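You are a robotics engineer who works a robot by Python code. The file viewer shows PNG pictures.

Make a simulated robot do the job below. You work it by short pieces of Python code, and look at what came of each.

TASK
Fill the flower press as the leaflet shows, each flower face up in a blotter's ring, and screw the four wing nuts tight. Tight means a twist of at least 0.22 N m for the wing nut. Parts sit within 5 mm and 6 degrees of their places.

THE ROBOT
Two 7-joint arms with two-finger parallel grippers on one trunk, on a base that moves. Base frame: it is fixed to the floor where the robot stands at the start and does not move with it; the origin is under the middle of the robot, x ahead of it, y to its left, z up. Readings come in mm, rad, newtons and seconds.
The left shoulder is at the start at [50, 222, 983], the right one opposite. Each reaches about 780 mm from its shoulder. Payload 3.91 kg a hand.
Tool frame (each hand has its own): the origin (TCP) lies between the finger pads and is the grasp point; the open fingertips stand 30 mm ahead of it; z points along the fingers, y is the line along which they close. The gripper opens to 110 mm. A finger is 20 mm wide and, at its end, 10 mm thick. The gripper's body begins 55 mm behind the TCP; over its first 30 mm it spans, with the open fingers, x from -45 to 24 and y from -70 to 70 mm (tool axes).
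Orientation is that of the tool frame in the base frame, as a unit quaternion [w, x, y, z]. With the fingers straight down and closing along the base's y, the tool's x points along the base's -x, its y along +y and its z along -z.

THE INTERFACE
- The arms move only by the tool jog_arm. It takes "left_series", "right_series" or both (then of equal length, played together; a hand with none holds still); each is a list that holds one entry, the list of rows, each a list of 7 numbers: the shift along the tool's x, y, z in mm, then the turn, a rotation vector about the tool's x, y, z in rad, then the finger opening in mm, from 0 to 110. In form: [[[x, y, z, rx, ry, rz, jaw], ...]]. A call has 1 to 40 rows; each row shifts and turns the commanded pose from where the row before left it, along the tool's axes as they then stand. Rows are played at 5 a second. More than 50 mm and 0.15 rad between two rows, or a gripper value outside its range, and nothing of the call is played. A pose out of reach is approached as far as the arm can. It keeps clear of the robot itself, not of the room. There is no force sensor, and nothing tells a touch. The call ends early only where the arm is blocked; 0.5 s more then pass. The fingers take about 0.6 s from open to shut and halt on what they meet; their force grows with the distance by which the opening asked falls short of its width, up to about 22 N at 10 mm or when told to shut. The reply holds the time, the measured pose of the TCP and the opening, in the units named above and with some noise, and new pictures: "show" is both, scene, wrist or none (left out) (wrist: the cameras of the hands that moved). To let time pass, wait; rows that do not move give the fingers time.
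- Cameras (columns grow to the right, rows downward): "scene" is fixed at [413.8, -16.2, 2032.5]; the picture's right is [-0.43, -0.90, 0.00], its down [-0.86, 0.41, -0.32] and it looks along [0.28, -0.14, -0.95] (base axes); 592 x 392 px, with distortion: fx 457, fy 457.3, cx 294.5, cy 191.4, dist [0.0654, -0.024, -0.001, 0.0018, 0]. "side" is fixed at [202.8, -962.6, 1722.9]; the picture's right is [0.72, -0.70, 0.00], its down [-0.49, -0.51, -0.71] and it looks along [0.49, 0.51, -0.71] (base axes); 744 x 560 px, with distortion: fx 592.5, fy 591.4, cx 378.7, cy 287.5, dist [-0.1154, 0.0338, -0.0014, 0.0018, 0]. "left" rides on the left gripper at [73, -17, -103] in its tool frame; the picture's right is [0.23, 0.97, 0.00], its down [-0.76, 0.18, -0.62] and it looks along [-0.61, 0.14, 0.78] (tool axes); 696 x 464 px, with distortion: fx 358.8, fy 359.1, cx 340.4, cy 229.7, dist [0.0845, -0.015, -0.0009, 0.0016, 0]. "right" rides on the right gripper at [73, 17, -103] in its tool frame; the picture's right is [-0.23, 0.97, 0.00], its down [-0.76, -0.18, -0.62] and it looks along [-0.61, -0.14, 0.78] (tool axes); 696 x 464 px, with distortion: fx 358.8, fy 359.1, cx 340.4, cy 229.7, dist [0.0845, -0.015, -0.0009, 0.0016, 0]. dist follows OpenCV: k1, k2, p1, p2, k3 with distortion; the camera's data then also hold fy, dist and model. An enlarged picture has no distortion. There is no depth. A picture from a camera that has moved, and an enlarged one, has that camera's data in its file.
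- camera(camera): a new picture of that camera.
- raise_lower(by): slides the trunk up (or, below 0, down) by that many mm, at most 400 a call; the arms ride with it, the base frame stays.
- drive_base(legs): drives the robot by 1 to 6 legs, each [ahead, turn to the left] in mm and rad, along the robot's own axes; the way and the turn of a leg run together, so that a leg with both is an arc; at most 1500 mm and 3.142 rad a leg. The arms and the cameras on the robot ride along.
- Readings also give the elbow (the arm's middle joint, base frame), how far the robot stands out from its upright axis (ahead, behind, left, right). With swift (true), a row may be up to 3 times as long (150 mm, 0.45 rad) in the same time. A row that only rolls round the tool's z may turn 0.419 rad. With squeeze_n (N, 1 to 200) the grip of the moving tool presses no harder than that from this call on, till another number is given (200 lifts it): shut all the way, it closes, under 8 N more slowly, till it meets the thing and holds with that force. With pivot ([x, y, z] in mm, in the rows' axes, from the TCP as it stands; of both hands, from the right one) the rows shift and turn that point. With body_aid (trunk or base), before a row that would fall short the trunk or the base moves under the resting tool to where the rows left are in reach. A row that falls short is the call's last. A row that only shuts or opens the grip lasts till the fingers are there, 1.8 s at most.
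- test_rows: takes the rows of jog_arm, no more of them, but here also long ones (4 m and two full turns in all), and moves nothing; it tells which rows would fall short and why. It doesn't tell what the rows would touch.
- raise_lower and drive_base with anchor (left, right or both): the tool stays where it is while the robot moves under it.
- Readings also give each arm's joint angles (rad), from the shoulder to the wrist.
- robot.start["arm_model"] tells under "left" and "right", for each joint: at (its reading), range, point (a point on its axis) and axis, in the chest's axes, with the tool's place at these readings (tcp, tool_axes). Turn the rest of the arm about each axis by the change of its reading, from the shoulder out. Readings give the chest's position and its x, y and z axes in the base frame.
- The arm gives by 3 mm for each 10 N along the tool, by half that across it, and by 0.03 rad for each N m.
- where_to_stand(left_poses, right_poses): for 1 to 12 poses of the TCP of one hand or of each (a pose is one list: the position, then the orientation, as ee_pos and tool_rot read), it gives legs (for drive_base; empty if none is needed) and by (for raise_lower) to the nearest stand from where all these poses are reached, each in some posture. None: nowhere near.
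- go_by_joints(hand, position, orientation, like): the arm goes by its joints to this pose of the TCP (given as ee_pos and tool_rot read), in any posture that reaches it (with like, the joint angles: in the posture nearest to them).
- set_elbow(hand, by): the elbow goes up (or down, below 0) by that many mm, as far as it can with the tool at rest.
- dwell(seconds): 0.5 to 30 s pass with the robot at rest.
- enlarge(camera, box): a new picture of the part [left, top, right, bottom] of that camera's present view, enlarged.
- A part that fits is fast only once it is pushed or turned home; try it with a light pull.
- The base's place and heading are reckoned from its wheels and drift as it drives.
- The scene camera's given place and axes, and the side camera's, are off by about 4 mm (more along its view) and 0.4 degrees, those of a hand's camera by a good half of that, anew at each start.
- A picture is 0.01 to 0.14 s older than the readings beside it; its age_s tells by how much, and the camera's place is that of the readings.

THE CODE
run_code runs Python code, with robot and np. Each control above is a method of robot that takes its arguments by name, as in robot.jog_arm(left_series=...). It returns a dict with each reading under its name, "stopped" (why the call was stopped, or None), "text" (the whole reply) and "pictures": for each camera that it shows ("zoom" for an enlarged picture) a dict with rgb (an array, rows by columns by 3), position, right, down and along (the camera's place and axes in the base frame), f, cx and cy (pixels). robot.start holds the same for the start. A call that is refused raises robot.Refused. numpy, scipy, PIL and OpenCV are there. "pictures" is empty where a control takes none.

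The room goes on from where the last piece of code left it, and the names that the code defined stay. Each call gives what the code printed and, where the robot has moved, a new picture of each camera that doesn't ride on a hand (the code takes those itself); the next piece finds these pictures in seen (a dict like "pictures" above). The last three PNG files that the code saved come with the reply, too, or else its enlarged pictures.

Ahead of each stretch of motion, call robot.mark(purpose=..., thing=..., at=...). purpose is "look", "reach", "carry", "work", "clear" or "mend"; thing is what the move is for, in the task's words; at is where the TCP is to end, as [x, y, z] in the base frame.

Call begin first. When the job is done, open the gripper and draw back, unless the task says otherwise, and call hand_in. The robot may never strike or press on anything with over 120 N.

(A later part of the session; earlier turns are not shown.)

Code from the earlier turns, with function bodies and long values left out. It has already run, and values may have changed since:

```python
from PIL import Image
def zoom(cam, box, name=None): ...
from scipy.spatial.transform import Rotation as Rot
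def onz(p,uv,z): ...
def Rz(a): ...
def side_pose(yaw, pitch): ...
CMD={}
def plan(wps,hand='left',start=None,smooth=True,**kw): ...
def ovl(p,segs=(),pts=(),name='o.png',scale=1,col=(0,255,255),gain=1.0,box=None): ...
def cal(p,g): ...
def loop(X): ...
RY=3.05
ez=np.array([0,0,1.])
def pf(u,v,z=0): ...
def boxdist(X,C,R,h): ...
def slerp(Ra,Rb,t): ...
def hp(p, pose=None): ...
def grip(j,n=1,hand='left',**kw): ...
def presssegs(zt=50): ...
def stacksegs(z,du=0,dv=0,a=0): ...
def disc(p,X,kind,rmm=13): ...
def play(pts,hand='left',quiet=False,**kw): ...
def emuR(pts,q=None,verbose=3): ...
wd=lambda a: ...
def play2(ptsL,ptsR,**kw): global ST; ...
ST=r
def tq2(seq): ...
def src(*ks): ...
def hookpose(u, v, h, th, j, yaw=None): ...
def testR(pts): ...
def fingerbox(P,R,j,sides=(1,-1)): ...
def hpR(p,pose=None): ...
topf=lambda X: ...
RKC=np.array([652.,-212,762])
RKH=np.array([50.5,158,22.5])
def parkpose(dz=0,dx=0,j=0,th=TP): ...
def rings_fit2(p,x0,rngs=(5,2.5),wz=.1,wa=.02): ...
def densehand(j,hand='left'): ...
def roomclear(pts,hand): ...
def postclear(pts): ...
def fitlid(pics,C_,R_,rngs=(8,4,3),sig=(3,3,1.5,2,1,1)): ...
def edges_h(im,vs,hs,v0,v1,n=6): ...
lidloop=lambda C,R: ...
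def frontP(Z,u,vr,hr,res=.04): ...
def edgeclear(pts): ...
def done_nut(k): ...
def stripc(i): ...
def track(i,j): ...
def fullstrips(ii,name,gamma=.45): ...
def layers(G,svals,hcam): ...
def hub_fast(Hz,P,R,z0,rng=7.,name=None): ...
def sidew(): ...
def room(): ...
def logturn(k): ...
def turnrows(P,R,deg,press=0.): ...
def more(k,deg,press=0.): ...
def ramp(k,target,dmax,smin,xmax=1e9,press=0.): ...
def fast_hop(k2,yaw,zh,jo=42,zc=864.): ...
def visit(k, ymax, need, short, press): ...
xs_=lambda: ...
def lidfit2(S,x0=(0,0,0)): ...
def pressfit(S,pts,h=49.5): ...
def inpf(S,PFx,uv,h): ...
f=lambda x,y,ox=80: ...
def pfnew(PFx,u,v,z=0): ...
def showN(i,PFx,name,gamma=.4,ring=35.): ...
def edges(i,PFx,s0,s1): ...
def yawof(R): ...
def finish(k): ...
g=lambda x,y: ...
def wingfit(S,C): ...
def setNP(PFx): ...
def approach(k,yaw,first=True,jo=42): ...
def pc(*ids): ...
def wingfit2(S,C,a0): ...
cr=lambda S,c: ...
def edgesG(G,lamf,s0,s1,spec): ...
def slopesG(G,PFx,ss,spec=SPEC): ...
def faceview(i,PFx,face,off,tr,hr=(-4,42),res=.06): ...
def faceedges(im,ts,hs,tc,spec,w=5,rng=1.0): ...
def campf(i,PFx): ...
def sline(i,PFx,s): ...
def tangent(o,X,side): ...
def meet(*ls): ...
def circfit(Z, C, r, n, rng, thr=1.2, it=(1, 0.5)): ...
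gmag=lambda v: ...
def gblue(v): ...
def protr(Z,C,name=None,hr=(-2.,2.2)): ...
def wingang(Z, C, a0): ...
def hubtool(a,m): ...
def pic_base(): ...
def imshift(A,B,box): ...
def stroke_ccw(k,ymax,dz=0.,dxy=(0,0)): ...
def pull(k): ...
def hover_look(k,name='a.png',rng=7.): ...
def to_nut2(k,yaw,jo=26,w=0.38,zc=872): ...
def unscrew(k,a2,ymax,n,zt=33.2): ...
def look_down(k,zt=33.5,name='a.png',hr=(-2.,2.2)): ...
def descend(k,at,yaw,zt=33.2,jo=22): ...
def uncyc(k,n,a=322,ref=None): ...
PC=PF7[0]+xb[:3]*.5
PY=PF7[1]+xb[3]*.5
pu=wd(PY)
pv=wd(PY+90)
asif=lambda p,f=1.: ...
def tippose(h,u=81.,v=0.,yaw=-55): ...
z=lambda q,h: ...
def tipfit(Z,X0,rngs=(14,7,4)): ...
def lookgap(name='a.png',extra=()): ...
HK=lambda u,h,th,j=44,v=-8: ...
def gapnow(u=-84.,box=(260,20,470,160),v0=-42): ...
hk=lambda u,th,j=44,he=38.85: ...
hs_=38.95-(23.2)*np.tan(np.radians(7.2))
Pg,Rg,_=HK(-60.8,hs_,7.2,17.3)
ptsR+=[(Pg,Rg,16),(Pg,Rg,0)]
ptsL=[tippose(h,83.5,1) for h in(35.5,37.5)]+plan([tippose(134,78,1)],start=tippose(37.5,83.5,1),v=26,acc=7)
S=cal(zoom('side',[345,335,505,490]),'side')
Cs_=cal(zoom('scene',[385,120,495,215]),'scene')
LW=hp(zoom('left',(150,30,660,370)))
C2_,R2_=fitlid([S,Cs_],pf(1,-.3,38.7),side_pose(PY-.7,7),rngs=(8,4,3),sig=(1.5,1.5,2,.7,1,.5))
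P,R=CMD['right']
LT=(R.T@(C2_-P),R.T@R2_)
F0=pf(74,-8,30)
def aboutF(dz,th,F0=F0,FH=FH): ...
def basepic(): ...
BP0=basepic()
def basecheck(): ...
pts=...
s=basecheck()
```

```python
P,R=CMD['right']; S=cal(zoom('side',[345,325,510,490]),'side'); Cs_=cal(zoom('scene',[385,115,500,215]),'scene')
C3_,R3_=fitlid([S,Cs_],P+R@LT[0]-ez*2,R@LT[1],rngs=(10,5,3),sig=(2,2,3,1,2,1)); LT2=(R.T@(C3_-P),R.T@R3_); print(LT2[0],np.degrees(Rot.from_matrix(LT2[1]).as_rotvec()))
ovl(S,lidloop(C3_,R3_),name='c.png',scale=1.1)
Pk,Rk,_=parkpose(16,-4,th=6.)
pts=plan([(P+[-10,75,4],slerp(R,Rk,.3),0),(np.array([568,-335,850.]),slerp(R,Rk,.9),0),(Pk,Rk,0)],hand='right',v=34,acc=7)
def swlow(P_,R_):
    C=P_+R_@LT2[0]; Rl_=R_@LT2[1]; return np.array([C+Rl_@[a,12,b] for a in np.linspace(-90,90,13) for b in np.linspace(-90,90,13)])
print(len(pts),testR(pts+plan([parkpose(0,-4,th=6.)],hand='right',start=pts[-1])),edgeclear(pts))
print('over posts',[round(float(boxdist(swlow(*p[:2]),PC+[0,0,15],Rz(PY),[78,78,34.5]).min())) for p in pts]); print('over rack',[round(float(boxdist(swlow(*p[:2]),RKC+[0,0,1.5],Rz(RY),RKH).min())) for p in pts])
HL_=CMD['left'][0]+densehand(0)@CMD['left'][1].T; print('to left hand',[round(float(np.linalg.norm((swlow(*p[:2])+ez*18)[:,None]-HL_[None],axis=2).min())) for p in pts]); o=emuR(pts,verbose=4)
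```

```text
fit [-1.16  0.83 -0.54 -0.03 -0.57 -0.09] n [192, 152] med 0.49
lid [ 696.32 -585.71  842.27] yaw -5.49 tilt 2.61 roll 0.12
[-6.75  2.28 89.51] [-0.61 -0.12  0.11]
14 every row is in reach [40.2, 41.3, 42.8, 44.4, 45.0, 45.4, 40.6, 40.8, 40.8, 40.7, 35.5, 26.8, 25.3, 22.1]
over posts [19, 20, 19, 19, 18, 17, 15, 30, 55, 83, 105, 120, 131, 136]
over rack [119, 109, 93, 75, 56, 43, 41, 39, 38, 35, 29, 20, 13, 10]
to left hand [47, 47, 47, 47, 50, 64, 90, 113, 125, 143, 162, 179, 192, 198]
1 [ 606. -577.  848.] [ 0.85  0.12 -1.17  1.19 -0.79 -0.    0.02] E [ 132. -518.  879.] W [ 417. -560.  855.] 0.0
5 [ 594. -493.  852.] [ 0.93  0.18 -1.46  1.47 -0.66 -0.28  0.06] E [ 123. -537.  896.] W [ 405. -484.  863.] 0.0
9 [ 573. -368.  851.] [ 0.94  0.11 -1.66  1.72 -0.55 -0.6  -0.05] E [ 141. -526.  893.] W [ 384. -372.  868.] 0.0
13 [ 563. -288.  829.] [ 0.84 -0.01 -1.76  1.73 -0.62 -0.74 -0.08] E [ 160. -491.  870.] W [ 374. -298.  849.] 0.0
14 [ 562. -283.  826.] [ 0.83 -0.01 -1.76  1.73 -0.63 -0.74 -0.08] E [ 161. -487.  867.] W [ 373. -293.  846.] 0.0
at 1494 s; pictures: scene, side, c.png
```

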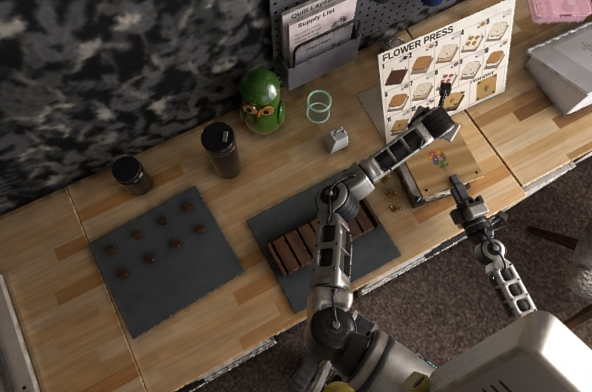

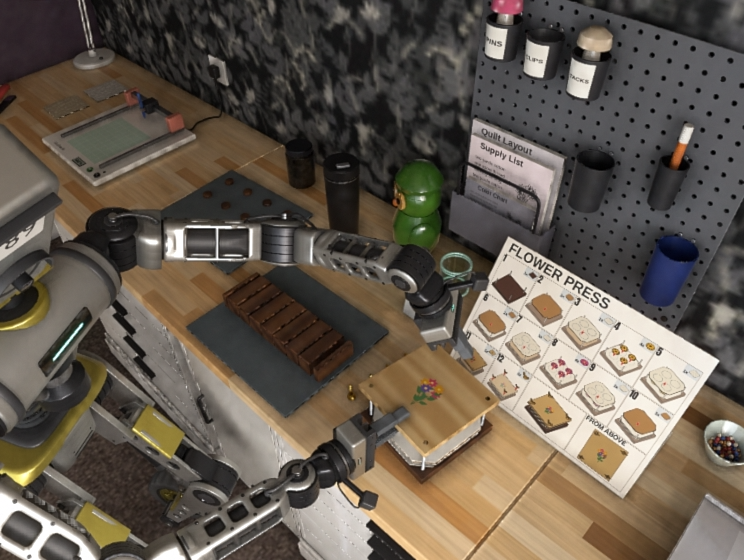

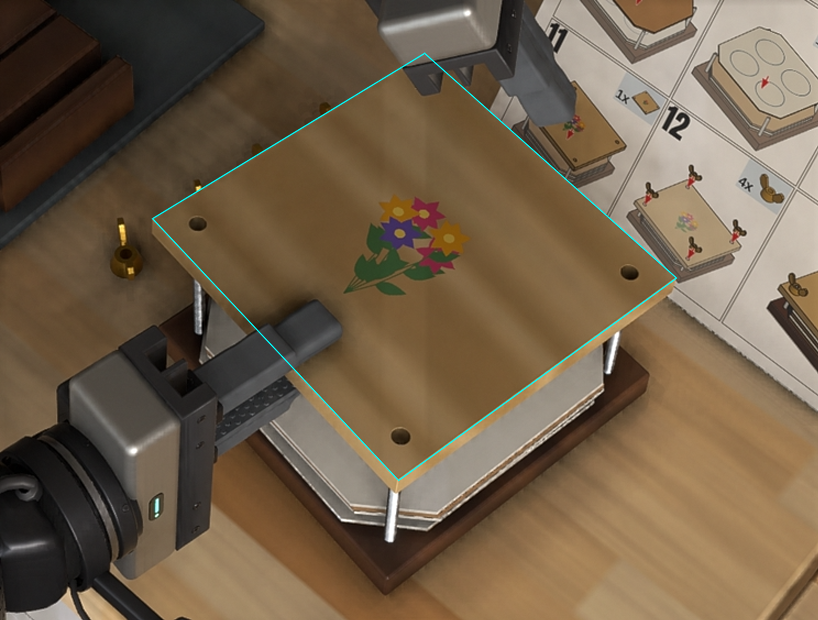

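```python
Pe,Re,_=parkpose(4.5,-4,th=6.)
pts2=pts[:-1]+plan([(Pk-ez*2,Rk,0),(Pe,Re,0)],hand='right',start=pts[-2],v=5,acc=3); print(len(pts2),testR(pts2),edgeclear(pts2[-4:]))
robot.mark(purpose='mend',thing='lid',at=[float(v) for v in Pe])
play(pts2,'right'); P,R=CMD['right']
Q=[[RKC+Rz(RY)@(RKH*[a,b,c])+[0,0,1.5] for a,b in((1,1),(-1,1),(-1,-1),(1,-1))] for c in(1,-1)]; rks=loop(Q[0])+loop(Q[1])
Z=hpR(zoom('right',[280,0,580,200])); ovl(Z,rks+fingerbox(P,R,17.1),name='a.png',scale=1.3,gain=1.4)
S=cal(zoom('side',[215,265,385,400]),'side'); C4_,R4_=fitlid([S,cal(zoom('scene',[295,175,410,275]),'scene')],P+R@LT2[0],R@LT2[1],rngs=(10,5,3),sig=(3,3,3,1,2,1)); print(R.T@(C4_-P)); ovl(S,lidloop(C4_,R4_),name='b.png',scale=1.2)
S=cal(zoom('side',[345,350,505,495]),'side'); Image.fromarray(S['rgb']).resize((1042,790),Image.BICUBIC).save('c.png')
```

```text
18 every row is in reach [21.3, 17.1, 13.0, 10.6]
t=1500.0 P [ 562.  -282.4  812.7] dP [ 0.    0.6  -1.77] dR [ 0.09  0.14 -0.13] jaw 17.1 q [ 0.79 -0.01 -1.75  1.69 -0.67 -0.71 -0.08] elb [ 157. -478.  858.] chest z 1069.3
fit [ 2.76  1.36  2.28 -0.12  0.66  0.08] n [212, 144] med 0.48
lid [ 653.05 -270.18  805.13] yaw 3.05 tilt 5.95 roll 0.21
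[-7.96 -0.29 92.08]
at 1503 s; pictures: scene, side, a.png, b.png, c.png
```

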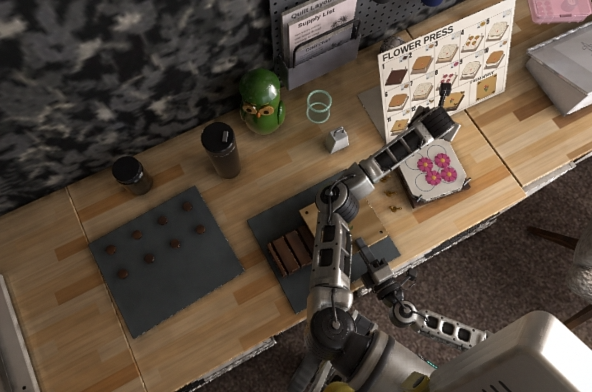

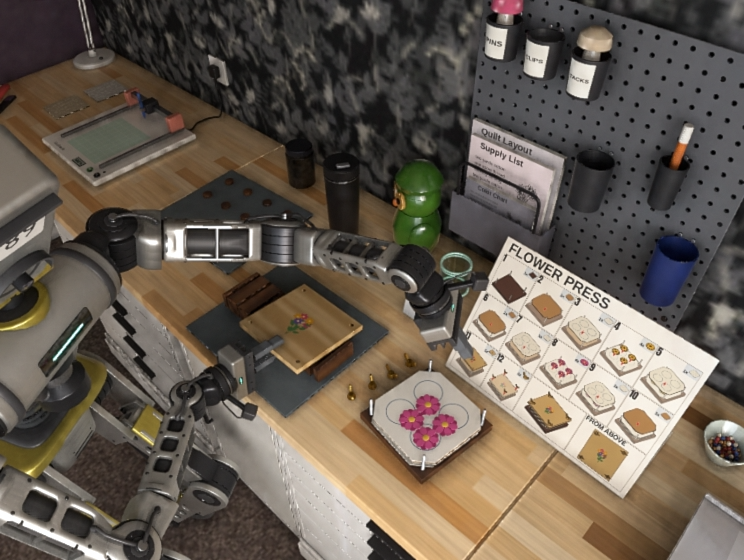

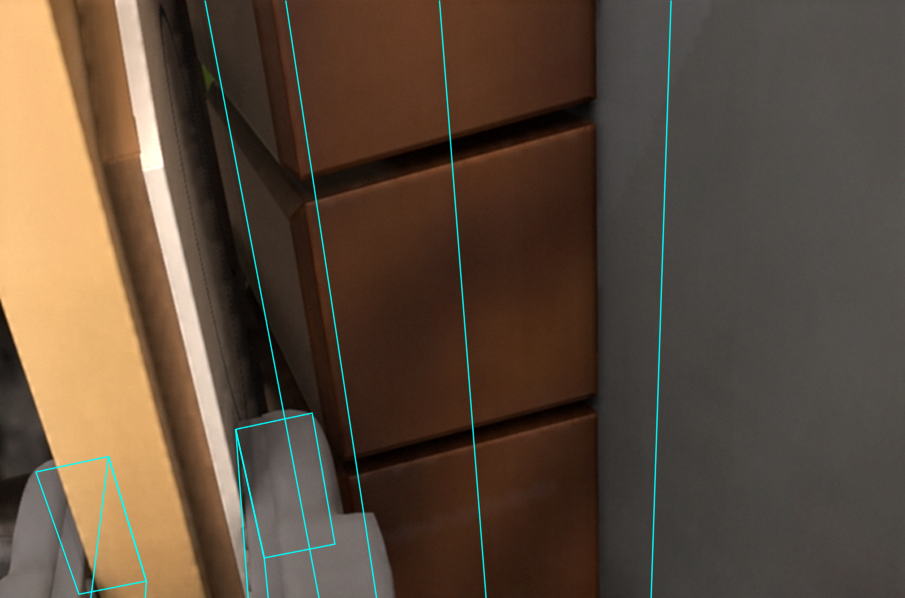

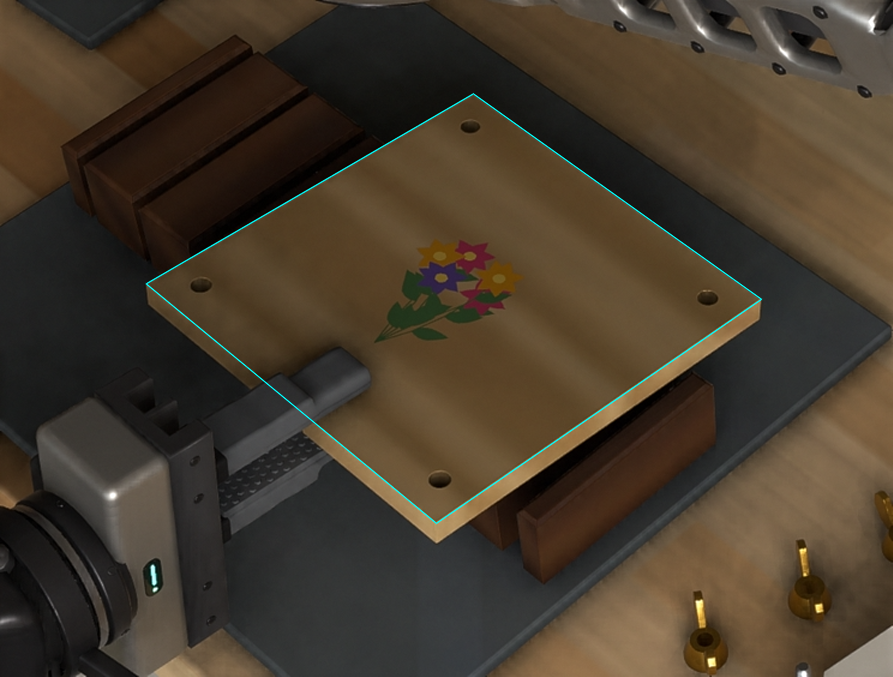

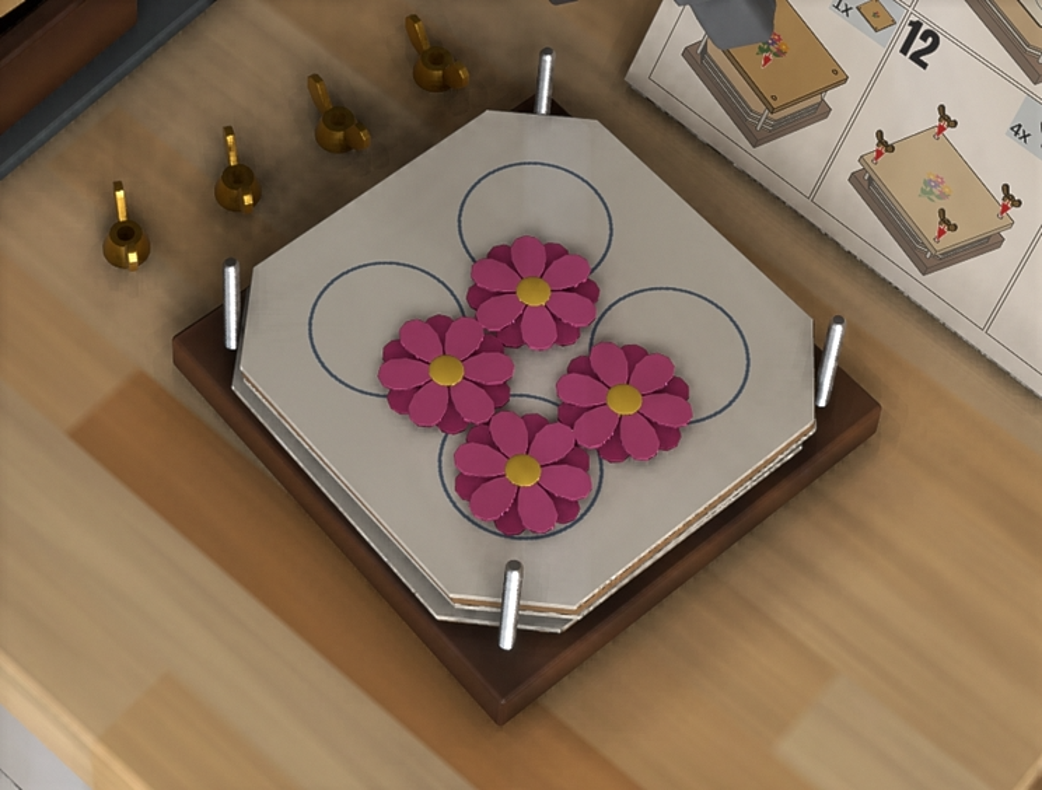

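```python
P,R=CMD['right']; GK=(P.copy(),R.copy()); fw=wd(RY)
play([(P+fw*f_-ez*dz_,R,j) for j,f_,dz_ in((19,0,.6),(24,.1,.8),(30,.3,.8),(36,.5,.8),(42,.7,.8),(47,.9,.8),(52,.9,.8),(55,.9,.8))],'right')
P,R=CMD['right']; Z=hpR(zoom('right',[230,0,580,240])); ovl(Z,fingerbox(P,R,ST['right_opening']),name='a.png',scale=1.3,gain=1.3)
Sk_=cal(zoom('side',[215,265,385,400]),'side'); CK,RK=fitlid([Sk_,cal(zoom('scene',[295,175,410,275]),'scene')],np.array([652.5,-270.2,799]),side_pose(3.05,0),sig=(3,3,1.5,1,.3,.3)); ovl(Sk_,lidloop(CK,RK),name='b.png',scale=1.1)
S=cal(zoom('side',[345,350,505,495]),'side'); xm=rings_fit2(S,[1,-2,1,17.6],rngs=(6,4,2.5),wz=30)
PF={}
for k,uv in dict(FL=(533,291),FR=(624,399),NR=(522,470),NL=(446,370)).items():
    X=onz(S,(np.array(uv)+.5)/1.4-.5,PC[2]+17.6+3.7); uv2,r_=disc(S,X,'p'); PF[k]=topf(onz(S,uv2,X[2]))[:2]
print(PF); ovl(S,stacksegs(17.6,*xm[:3])+presssegs(49.5)[:4],name='c.png',scale=1.2)
```

```text
t=1506.5 P [ 562.2 -282.1  813. ] dP [-0.7   0.85 -0.67] dR [-0.3  -0.16 -0.16] jaw 52.8 q [ 0.78 -0.01 -1.75  1.69 -0.68 -0.71 -0.08] elb [ 157. -478.  858.] chest z 1069.3
fit [-1.02 -0.3  -0.36 -0.14  0.15  0.09] n [209, 149] med 0.26
lid [ 651.48 -270.5   798.64] yaw 2.91 tilt -0.15 roll 0.09
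rings [ 0.4  -0.32  0.26 17.6 ] 192 0.1
{'FL': array([13.93, 12.25]), 'FR': array([  8.96, -40.15]), 'NR': array([-36.86, -39.09]), 'NL': array([-31.58,   6.85])}
at 1507 s; pictures: scene, side, a.png, b.png, c.png
```

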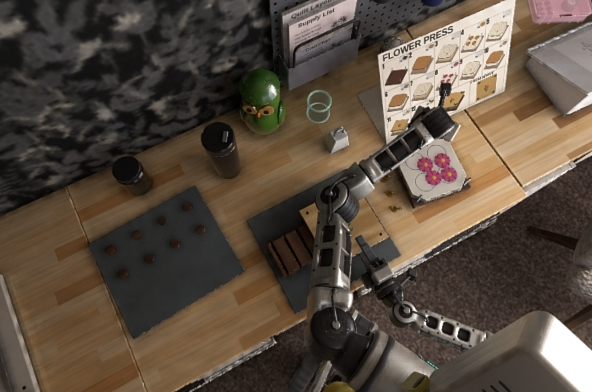

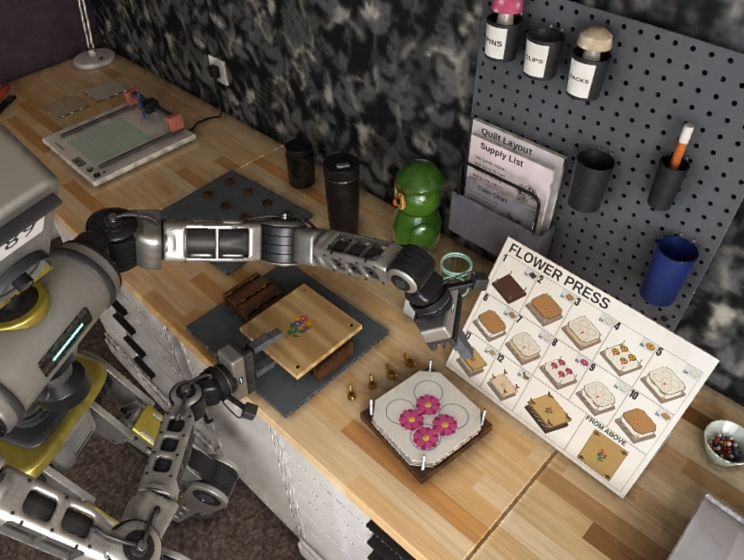

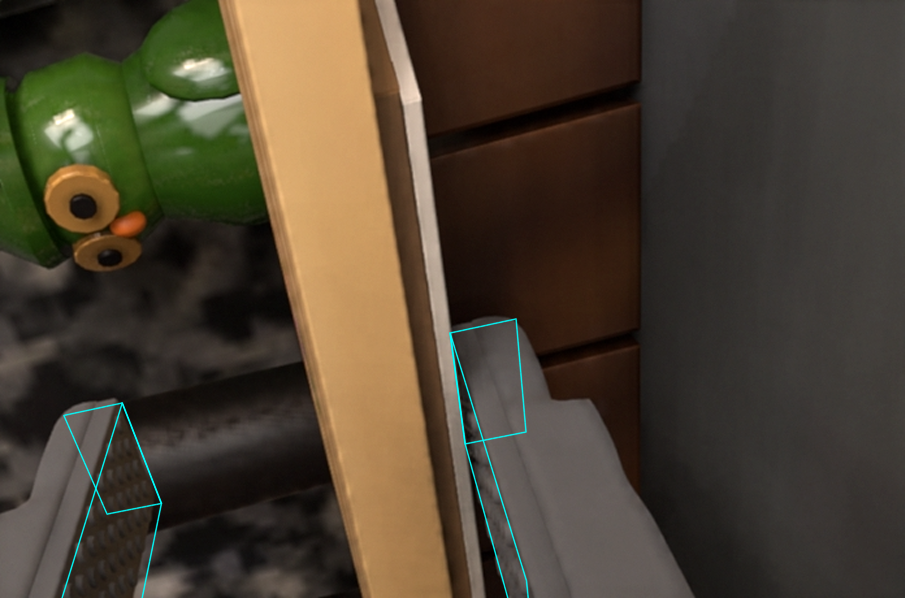

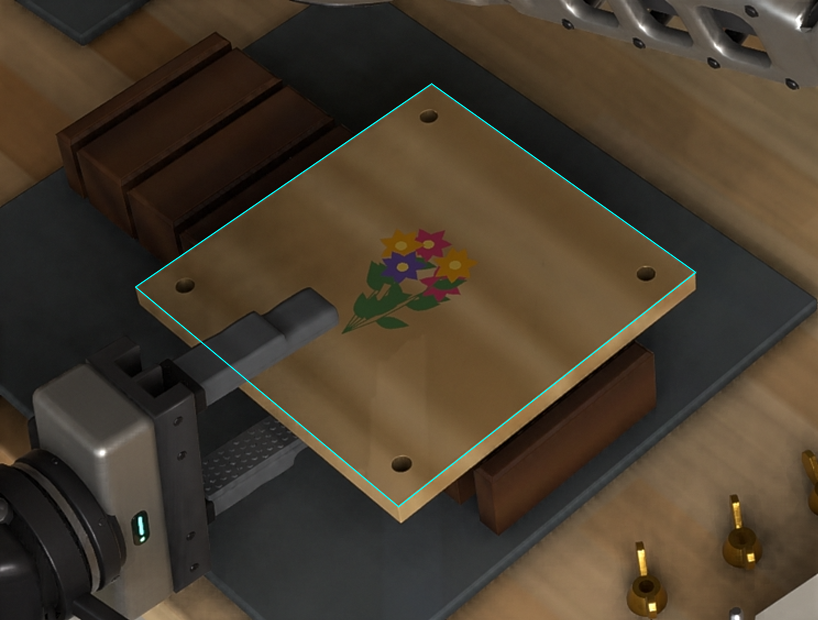

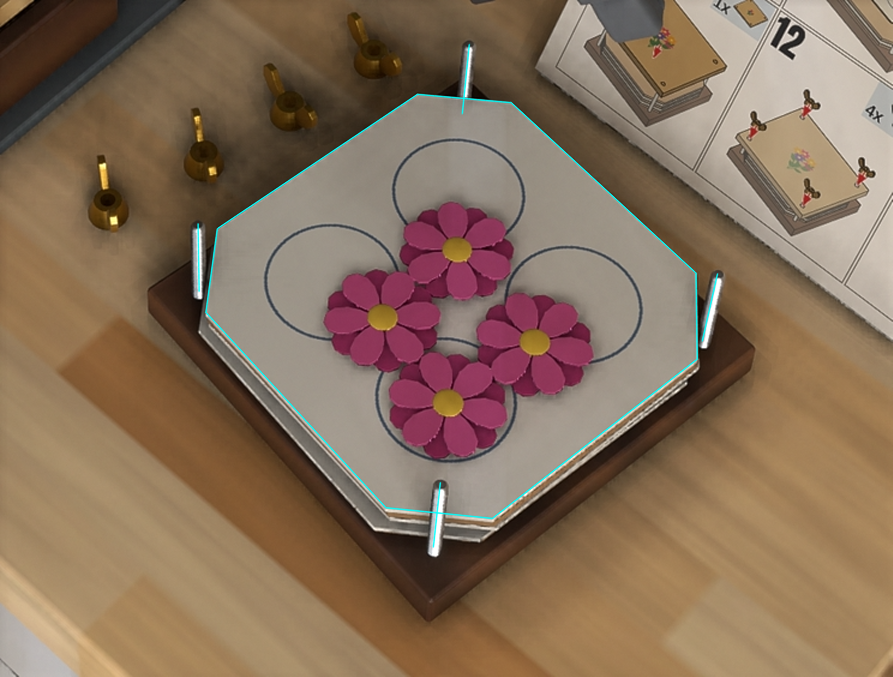

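```python
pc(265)
S=cal(zoom('side',[345,350,505,495]),'side'); ovl(S,stacksegs(17.6,*xm[:3])+presssegs(49.5)[:4],name='a.png',scale=1.3)
Image.fromarray(robot.camera(camera='side')['pictures']['side']['rgb']).save('b.png')
Image.fromarray(robot.camera(camera='left')['pictures']['left']['rgb']).save('c.png')
```

```text
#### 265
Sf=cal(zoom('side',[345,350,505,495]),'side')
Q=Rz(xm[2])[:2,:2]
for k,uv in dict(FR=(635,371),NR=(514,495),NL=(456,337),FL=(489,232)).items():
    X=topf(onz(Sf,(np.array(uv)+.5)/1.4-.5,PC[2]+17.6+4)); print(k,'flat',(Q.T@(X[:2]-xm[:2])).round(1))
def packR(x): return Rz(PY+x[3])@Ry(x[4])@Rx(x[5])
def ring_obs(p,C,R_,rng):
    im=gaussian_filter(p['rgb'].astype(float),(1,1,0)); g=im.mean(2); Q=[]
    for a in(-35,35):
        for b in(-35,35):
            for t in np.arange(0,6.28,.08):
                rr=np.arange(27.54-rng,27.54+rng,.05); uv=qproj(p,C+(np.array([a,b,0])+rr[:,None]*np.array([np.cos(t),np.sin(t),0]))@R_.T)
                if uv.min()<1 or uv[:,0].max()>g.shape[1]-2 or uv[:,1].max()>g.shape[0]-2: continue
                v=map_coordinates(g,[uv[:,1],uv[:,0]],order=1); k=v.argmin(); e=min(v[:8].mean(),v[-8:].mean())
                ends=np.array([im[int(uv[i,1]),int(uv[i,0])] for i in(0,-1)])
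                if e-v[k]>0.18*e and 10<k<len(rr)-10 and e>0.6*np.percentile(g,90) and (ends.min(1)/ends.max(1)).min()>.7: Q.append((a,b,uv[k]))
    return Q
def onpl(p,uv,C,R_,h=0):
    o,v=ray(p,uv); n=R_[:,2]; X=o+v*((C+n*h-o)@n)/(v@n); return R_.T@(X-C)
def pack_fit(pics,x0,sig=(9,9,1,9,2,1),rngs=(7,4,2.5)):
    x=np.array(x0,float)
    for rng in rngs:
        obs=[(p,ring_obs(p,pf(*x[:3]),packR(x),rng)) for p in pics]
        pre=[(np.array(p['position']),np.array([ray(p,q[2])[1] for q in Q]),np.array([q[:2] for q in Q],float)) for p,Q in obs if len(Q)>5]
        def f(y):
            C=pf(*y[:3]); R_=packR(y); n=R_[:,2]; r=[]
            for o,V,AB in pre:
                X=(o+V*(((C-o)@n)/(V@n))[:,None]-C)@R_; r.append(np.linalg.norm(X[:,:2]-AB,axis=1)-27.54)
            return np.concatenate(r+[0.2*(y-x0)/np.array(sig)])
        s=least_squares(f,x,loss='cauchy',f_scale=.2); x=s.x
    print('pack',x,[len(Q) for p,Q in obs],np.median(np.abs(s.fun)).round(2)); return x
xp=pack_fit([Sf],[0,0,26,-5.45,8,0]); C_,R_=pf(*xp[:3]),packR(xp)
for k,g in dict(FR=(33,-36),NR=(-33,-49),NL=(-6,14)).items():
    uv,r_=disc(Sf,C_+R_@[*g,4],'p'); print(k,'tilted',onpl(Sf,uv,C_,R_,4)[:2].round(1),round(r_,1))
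at 1507 s; pictures: a.png, b.png, c.png
```

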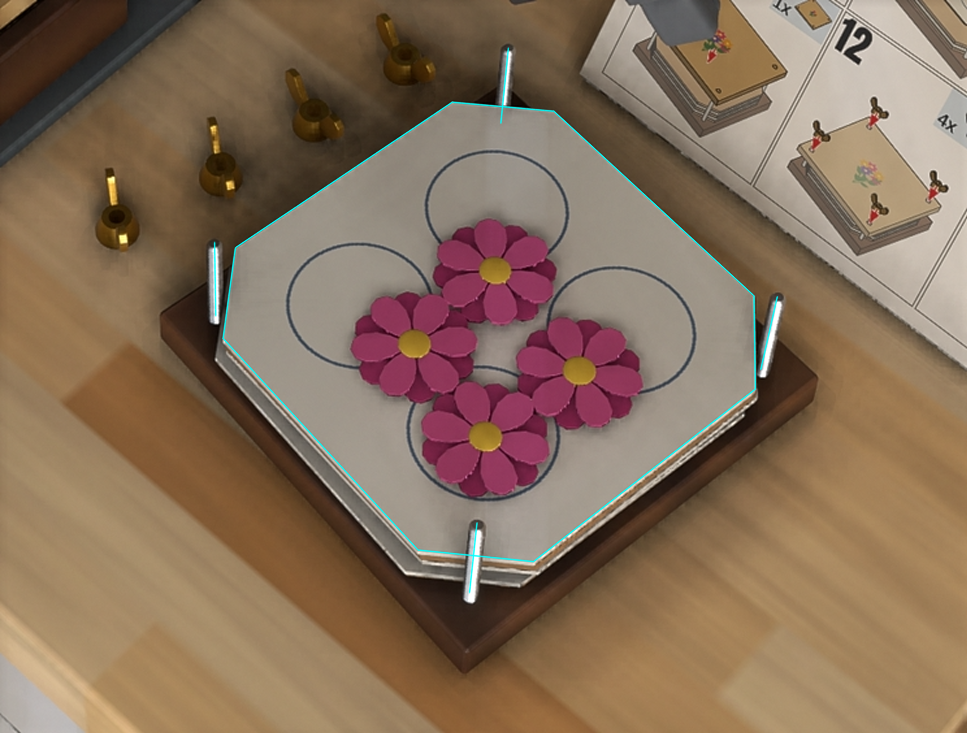

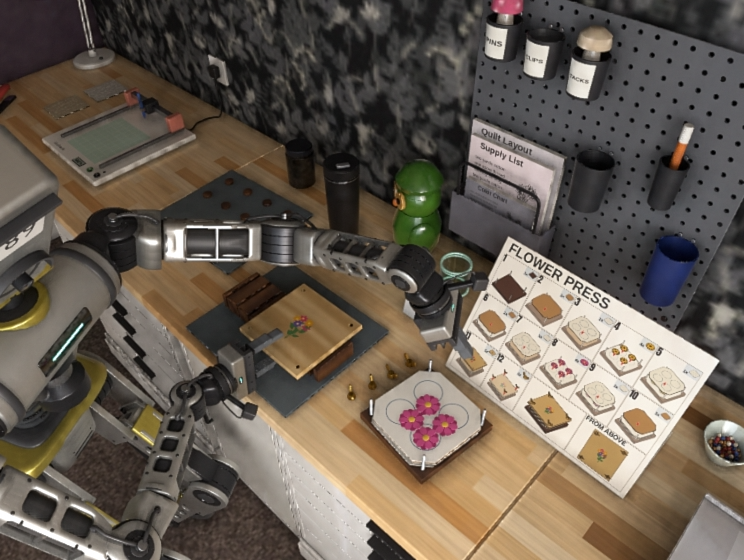

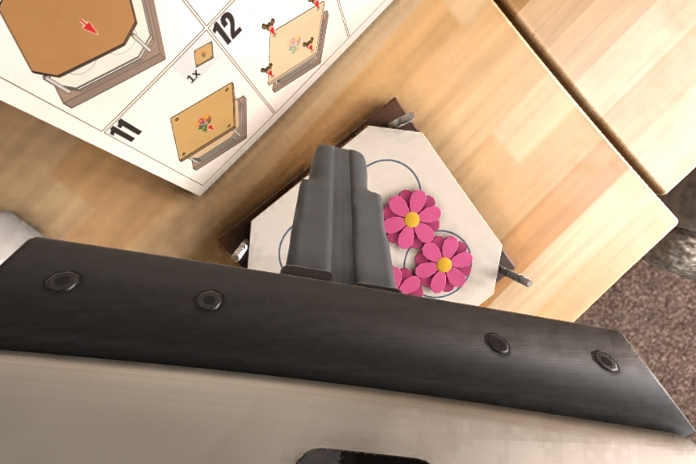

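```python
LKY=float(np.degrees(np.arctan2(RK[1,2],RK[0,2]))); ku,kv=wd(LKY),wd(LKY+90); SWC=CK-ez*3
YM=PY+xm[2]
P,R=CMD['right']; Pa,Ra,_=hookpose(-102,-10,19,15,44,yaw=YM)
ptsR=plan([(P-ku*52,R,55),(np.array([503,-400,826.]),slerp(R,Ra,.4),50),(Pa-pu*26+pv*25+ez*8,slerp(R,Ra,.9),46),(Pa,Ra,44)],hand='right',v=38,acc=10)
ptsL=plan([tippose(22.5,77+xm[0],xm[1])],v=20,acc=6)
print(len(ptsL),len(ptsR),testR(ptsR),tq2(ptsL+plan([tippose(13,77.4,0)],start=ptsL[-1])))
print(roomclear(ptsR,'right')); print(edgeclear(ptsR))
print([ (np.round(p[0]).tolist()) for p in ptsR])
print(postclear(ptsL+[tippose(13,77.4,0)]))
# nuts on the counter against the right hand's way
NP=np.array([[641,-435,750],[688,-443,750],[735,-450,750],[782,-455,750.]])
print([round(float(np.linalg.norm((p[0]+densehand(p[2],'right')@p[1].T)[:,None]-NP[None],axis=2).min())) for p in ptsR])
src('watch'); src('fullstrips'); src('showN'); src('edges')
```

```text
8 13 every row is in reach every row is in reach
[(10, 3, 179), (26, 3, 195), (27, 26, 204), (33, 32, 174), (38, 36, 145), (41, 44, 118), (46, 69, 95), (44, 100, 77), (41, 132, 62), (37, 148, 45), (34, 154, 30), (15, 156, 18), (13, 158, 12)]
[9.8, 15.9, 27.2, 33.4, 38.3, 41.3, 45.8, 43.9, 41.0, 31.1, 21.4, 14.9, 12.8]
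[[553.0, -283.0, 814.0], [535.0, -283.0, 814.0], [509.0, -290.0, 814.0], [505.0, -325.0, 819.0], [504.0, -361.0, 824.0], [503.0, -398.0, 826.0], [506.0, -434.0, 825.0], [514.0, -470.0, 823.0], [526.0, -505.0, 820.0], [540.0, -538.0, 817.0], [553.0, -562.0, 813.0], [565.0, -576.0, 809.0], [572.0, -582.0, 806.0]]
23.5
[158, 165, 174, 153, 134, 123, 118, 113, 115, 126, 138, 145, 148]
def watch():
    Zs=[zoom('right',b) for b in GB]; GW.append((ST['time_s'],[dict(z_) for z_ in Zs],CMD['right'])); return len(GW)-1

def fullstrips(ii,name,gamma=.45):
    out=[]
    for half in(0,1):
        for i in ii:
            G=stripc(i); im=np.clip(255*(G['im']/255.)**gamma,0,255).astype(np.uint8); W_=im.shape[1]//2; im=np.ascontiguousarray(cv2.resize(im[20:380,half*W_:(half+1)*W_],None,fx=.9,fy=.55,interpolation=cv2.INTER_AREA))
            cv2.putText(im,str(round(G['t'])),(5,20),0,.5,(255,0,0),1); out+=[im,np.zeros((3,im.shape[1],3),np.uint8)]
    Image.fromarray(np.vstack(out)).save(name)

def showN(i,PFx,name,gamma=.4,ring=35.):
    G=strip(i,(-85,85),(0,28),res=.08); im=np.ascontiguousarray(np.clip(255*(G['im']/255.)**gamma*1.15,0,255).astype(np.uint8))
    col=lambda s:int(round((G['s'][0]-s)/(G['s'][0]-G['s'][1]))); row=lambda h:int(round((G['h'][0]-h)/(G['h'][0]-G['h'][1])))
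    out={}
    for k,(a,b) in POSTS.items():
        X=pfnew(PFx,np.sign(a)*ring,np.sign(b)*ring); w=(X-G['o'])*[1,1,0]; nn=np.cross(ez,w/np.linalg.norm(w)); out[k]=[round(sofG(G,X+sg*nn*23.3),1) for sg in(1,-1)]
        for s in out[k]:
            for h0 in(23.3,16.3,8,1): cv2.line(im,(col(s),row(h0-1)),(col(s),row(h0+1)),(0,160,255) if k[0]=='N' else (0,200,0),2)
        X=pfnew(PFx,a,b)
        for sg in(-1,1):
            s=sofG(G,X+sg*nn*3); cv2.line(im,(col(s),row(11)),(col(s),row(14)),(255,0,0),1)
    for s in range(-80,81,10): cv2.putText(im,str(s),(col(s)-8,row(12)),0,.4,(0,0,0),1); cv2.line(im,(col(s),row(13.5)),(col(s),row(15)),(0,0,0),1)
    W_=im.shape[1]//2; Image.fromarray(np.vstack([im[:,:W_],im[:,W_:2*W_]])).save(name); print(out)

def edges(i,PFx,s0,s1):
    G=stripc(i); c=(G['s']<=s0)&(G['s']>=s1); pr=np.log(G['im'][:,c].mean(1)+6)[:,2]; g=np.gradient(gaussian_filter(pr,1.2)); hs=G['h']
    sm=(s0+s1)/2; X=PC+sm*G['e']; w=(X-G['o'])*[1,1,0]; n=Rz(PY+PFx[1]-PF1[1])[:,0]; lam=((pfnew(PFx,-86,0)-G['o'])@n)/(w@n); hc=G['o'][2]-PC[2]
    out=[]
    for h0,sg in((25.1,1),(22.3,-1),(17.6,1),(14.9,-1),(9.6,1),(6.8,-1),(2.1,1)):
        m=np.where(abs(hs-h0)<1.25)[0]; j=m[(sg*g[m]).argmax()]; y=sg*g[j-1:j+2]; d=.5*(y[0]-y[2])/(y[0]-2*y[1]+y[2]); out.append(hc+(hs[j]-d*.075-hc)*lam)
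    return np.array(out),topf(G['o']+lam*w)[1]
at 1507 s; pictures: scene, side
```

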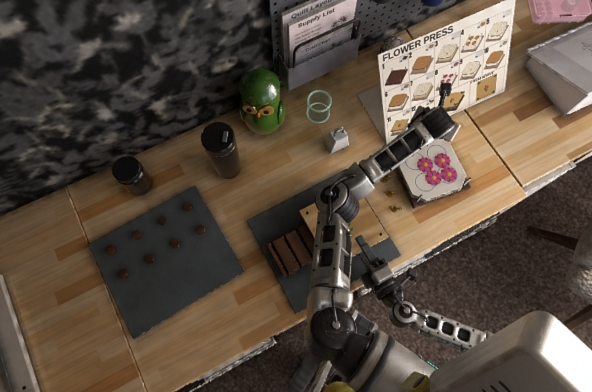

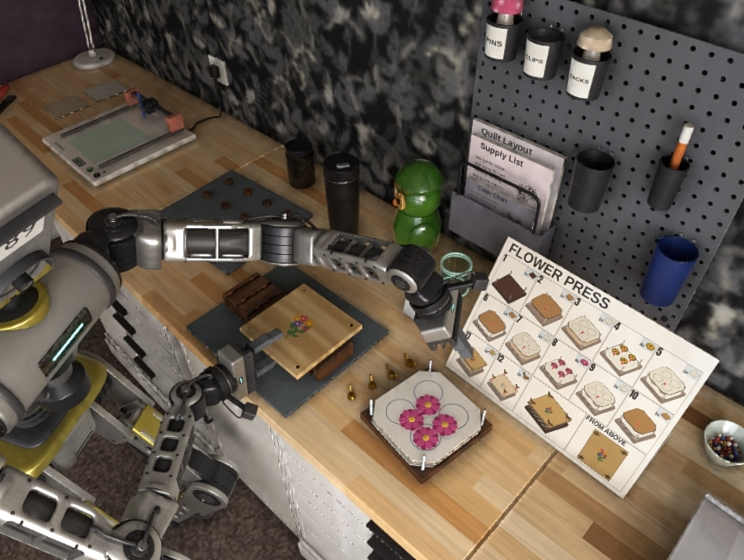

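```python
robot.mark(purpose='mend',thing='blotter',at=[float(v) for v in hookpose(-60,-10,27,11.5,8,yaw=YM)[0]])
Sk0=zoom('side',[215,265,385,400])['rgb']
ptsL2=[(*CMD['left'],0)]*4+ptsL
play2(ptsL2,ptsR)
Sk1=zoom('side',[215,265,385,400])['rgb']; print('lid shift px',imshift(Sk0,Sk1,(330,200,620,400)))
ex=stacksegs(17.6,*xm[:3])+presssegs(49.5)
P,R=CMD['right']; Z=hpR(zoom('right',(230,20,520,210))); ovl(Z,fingerbox(P,R,44)+ex,name='a.png',scale=1.4,gain=1.3)
S=cal(zoom('side',[345,345,505,490]),'side'); ovl(S,fingerbox(P,R,44)+fingerbox(*CMD['left'],0),name='b.png',scale=1.2)
im,vs,hs=frontP(Z,-84.5,(-66,10),(-4,30))
for v0 in(-50,-35): print(v0,edges_h(im,vs,hs,v0,v0+6,12))
Image.fromarray(np.clip(255*(im/255.)**.5,0,255).astype(np.uint8)[:,::-1]).save('c.png')
```

```text
left 1509.7 [ 770.5 -588.   810.3] [-0.39 -0.72 -1.38] [-0.27 -0.03  0.19] 0.0 [1.112, 0.511, -0.965, 1.016, 0.812, -1.176, -2.663]
right 1509.7 [ 572.8 -583.   807. ] [ 0.94 -0.63  0.79] [-0.05 -0.1   0.22] 43.4 [1.1, 0.262, -1.604, 1.302, -0.396, -0.154, 0.028]
lid shift px (np.int64(0), np.int64(0), 0.99)
-50 [(26.44, 18.6), (25.76, 6.7), (25.12, 6.8), (24.44, 11.1), (19.32, 5.3), (17.28, 13.7), (13.72, 17.4), (11.6, 30.6), (6.4, 6.5), (4.28, 13.2), (1.0, 19.3), (0.16, 5.0)]
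-35 [(27.92, 5.1), (26.2, 5.1), (24.68, 4.1), (17.32, 11.7), (13.68, 16.6), (11.56, 32.2), (10.16, 4.1), (9.72, 4.3), (6.44, 6.8), (4.36, 13.7), (1.08, 17.1), (0.2, 4.0)]
at 1510 s; pictures: scene, side, a.png, b.png, c.png
```

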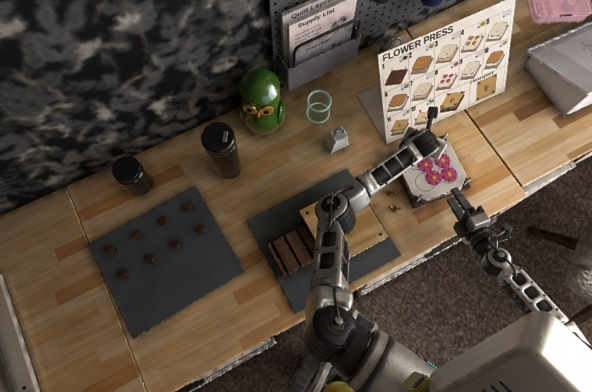

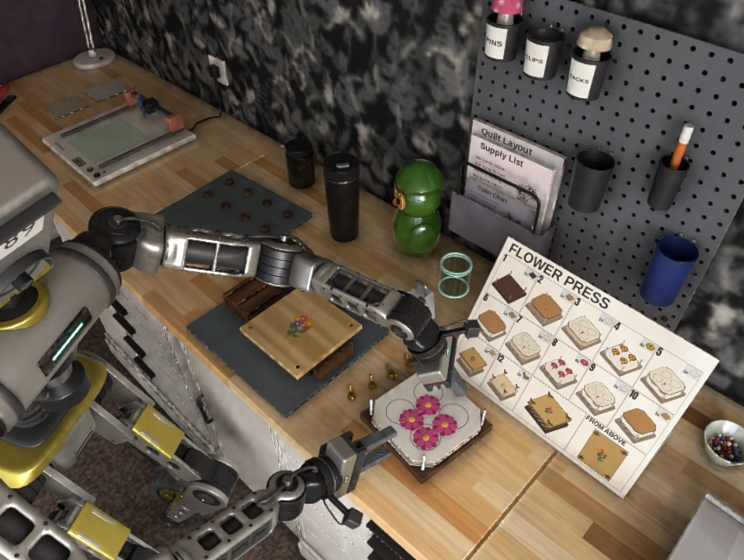

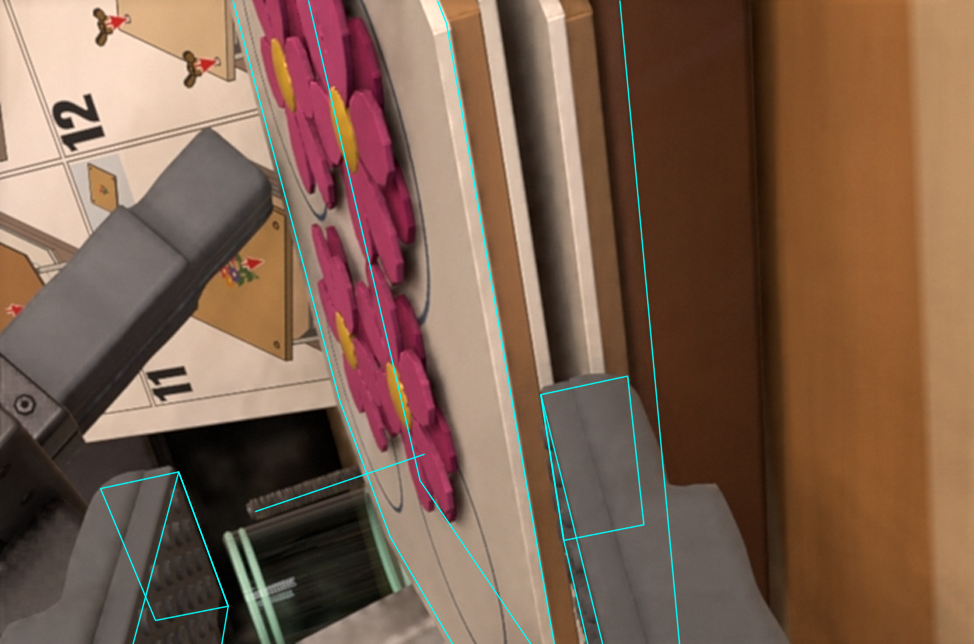

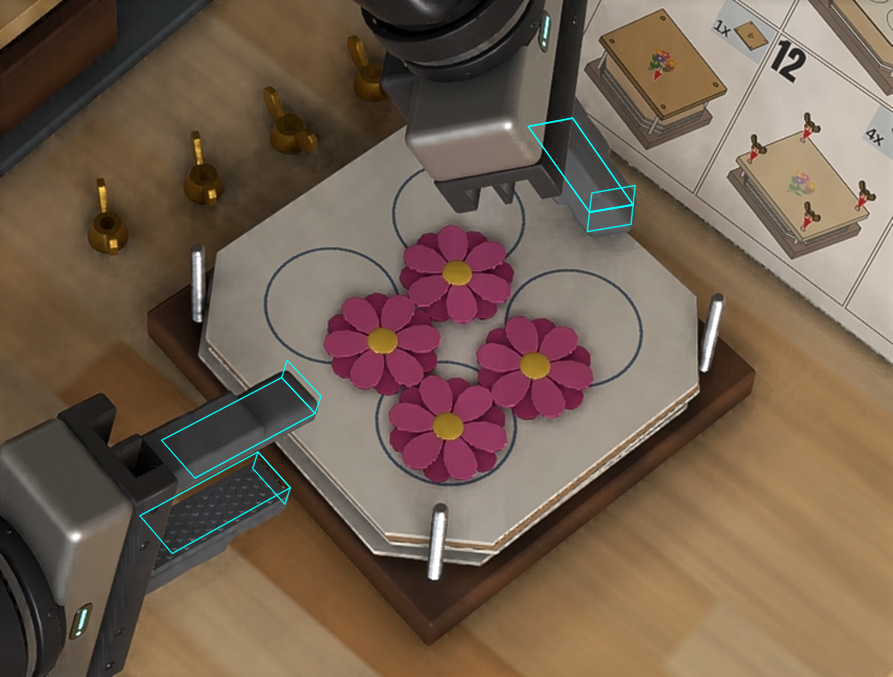

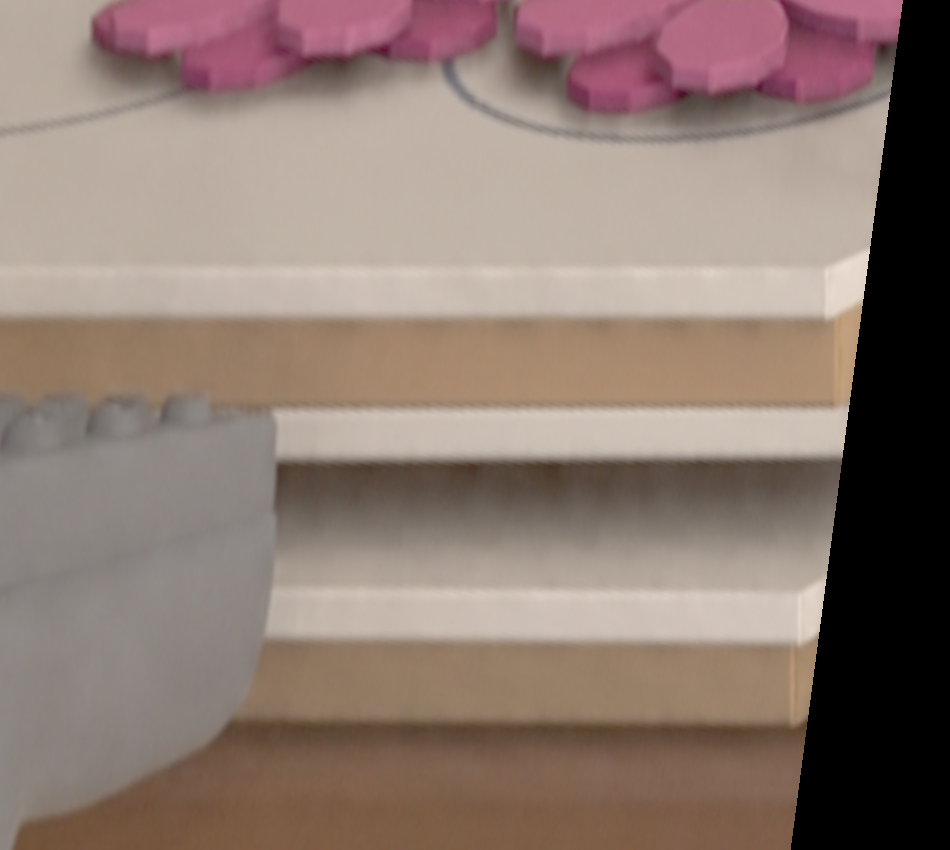

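```python
BP0=basepic()
TP=lambda h:tippose(h,77.4,-0.3)
play([TP(h) for h in(20.8,19.3,18.2,17.3,16.6,16.0,15.5)])
def gap2(name='a.png',u=-84.5,vr=(-66,-20)):
    P,R=CMD['right']; Z=hpR(zoom('right',(230,0,520,190))); ovl(Z,fingerbox(P,R,ST['right_opening']),name=name,scale=1.4,gain=1.3)
    im,vs,hs=frontP(Z,u,vr,(-4,50))
    for v0 in(-50,-35): print(v0,edges_h(im,vs,hs,v0,v0+6,10))
    return Z
Z=gap2(); basecheck(); S=cal(zoom('side',[345,345,505,490]),'side'); Image.fromarray(S['rgb']).save('b.png')
```

```text
t=1511.4 P [ 771.5 -586.9  806. ] dP [0.61 0.35 1.32] dR [-0.17 -0.08  0.22] jaw 0.0 q [ 1.1   0.51 -0.97  1.01  0.81 -1.16 -2.67] elb [ 647. -226.  964.] chest z 1070.9
-50 [(32.52, 30.4), (31.92, 20.7), (30.8, 11.6), (26.4, 13.2), (22.72, 17.0), (20.64, 36.0), (16.56, 9.8), (6.08, 8.1), (4.0, 13.9), (0.72, 18.1)]
-35 [(34.2, 10.1), (33.28, 10.4), (32.76, 10.0), (26.36, 12.5), (22.68, 16.2), (20.52, 34.3), (14.72, 10.5), (13.36, 8.6), (4.08, 13.1), (0.76, 17.4)]
base shift px (np.int64(0), np.int64(0), 0.99)
at 1512 s; pictures: scene, side, a.png, b.png
```

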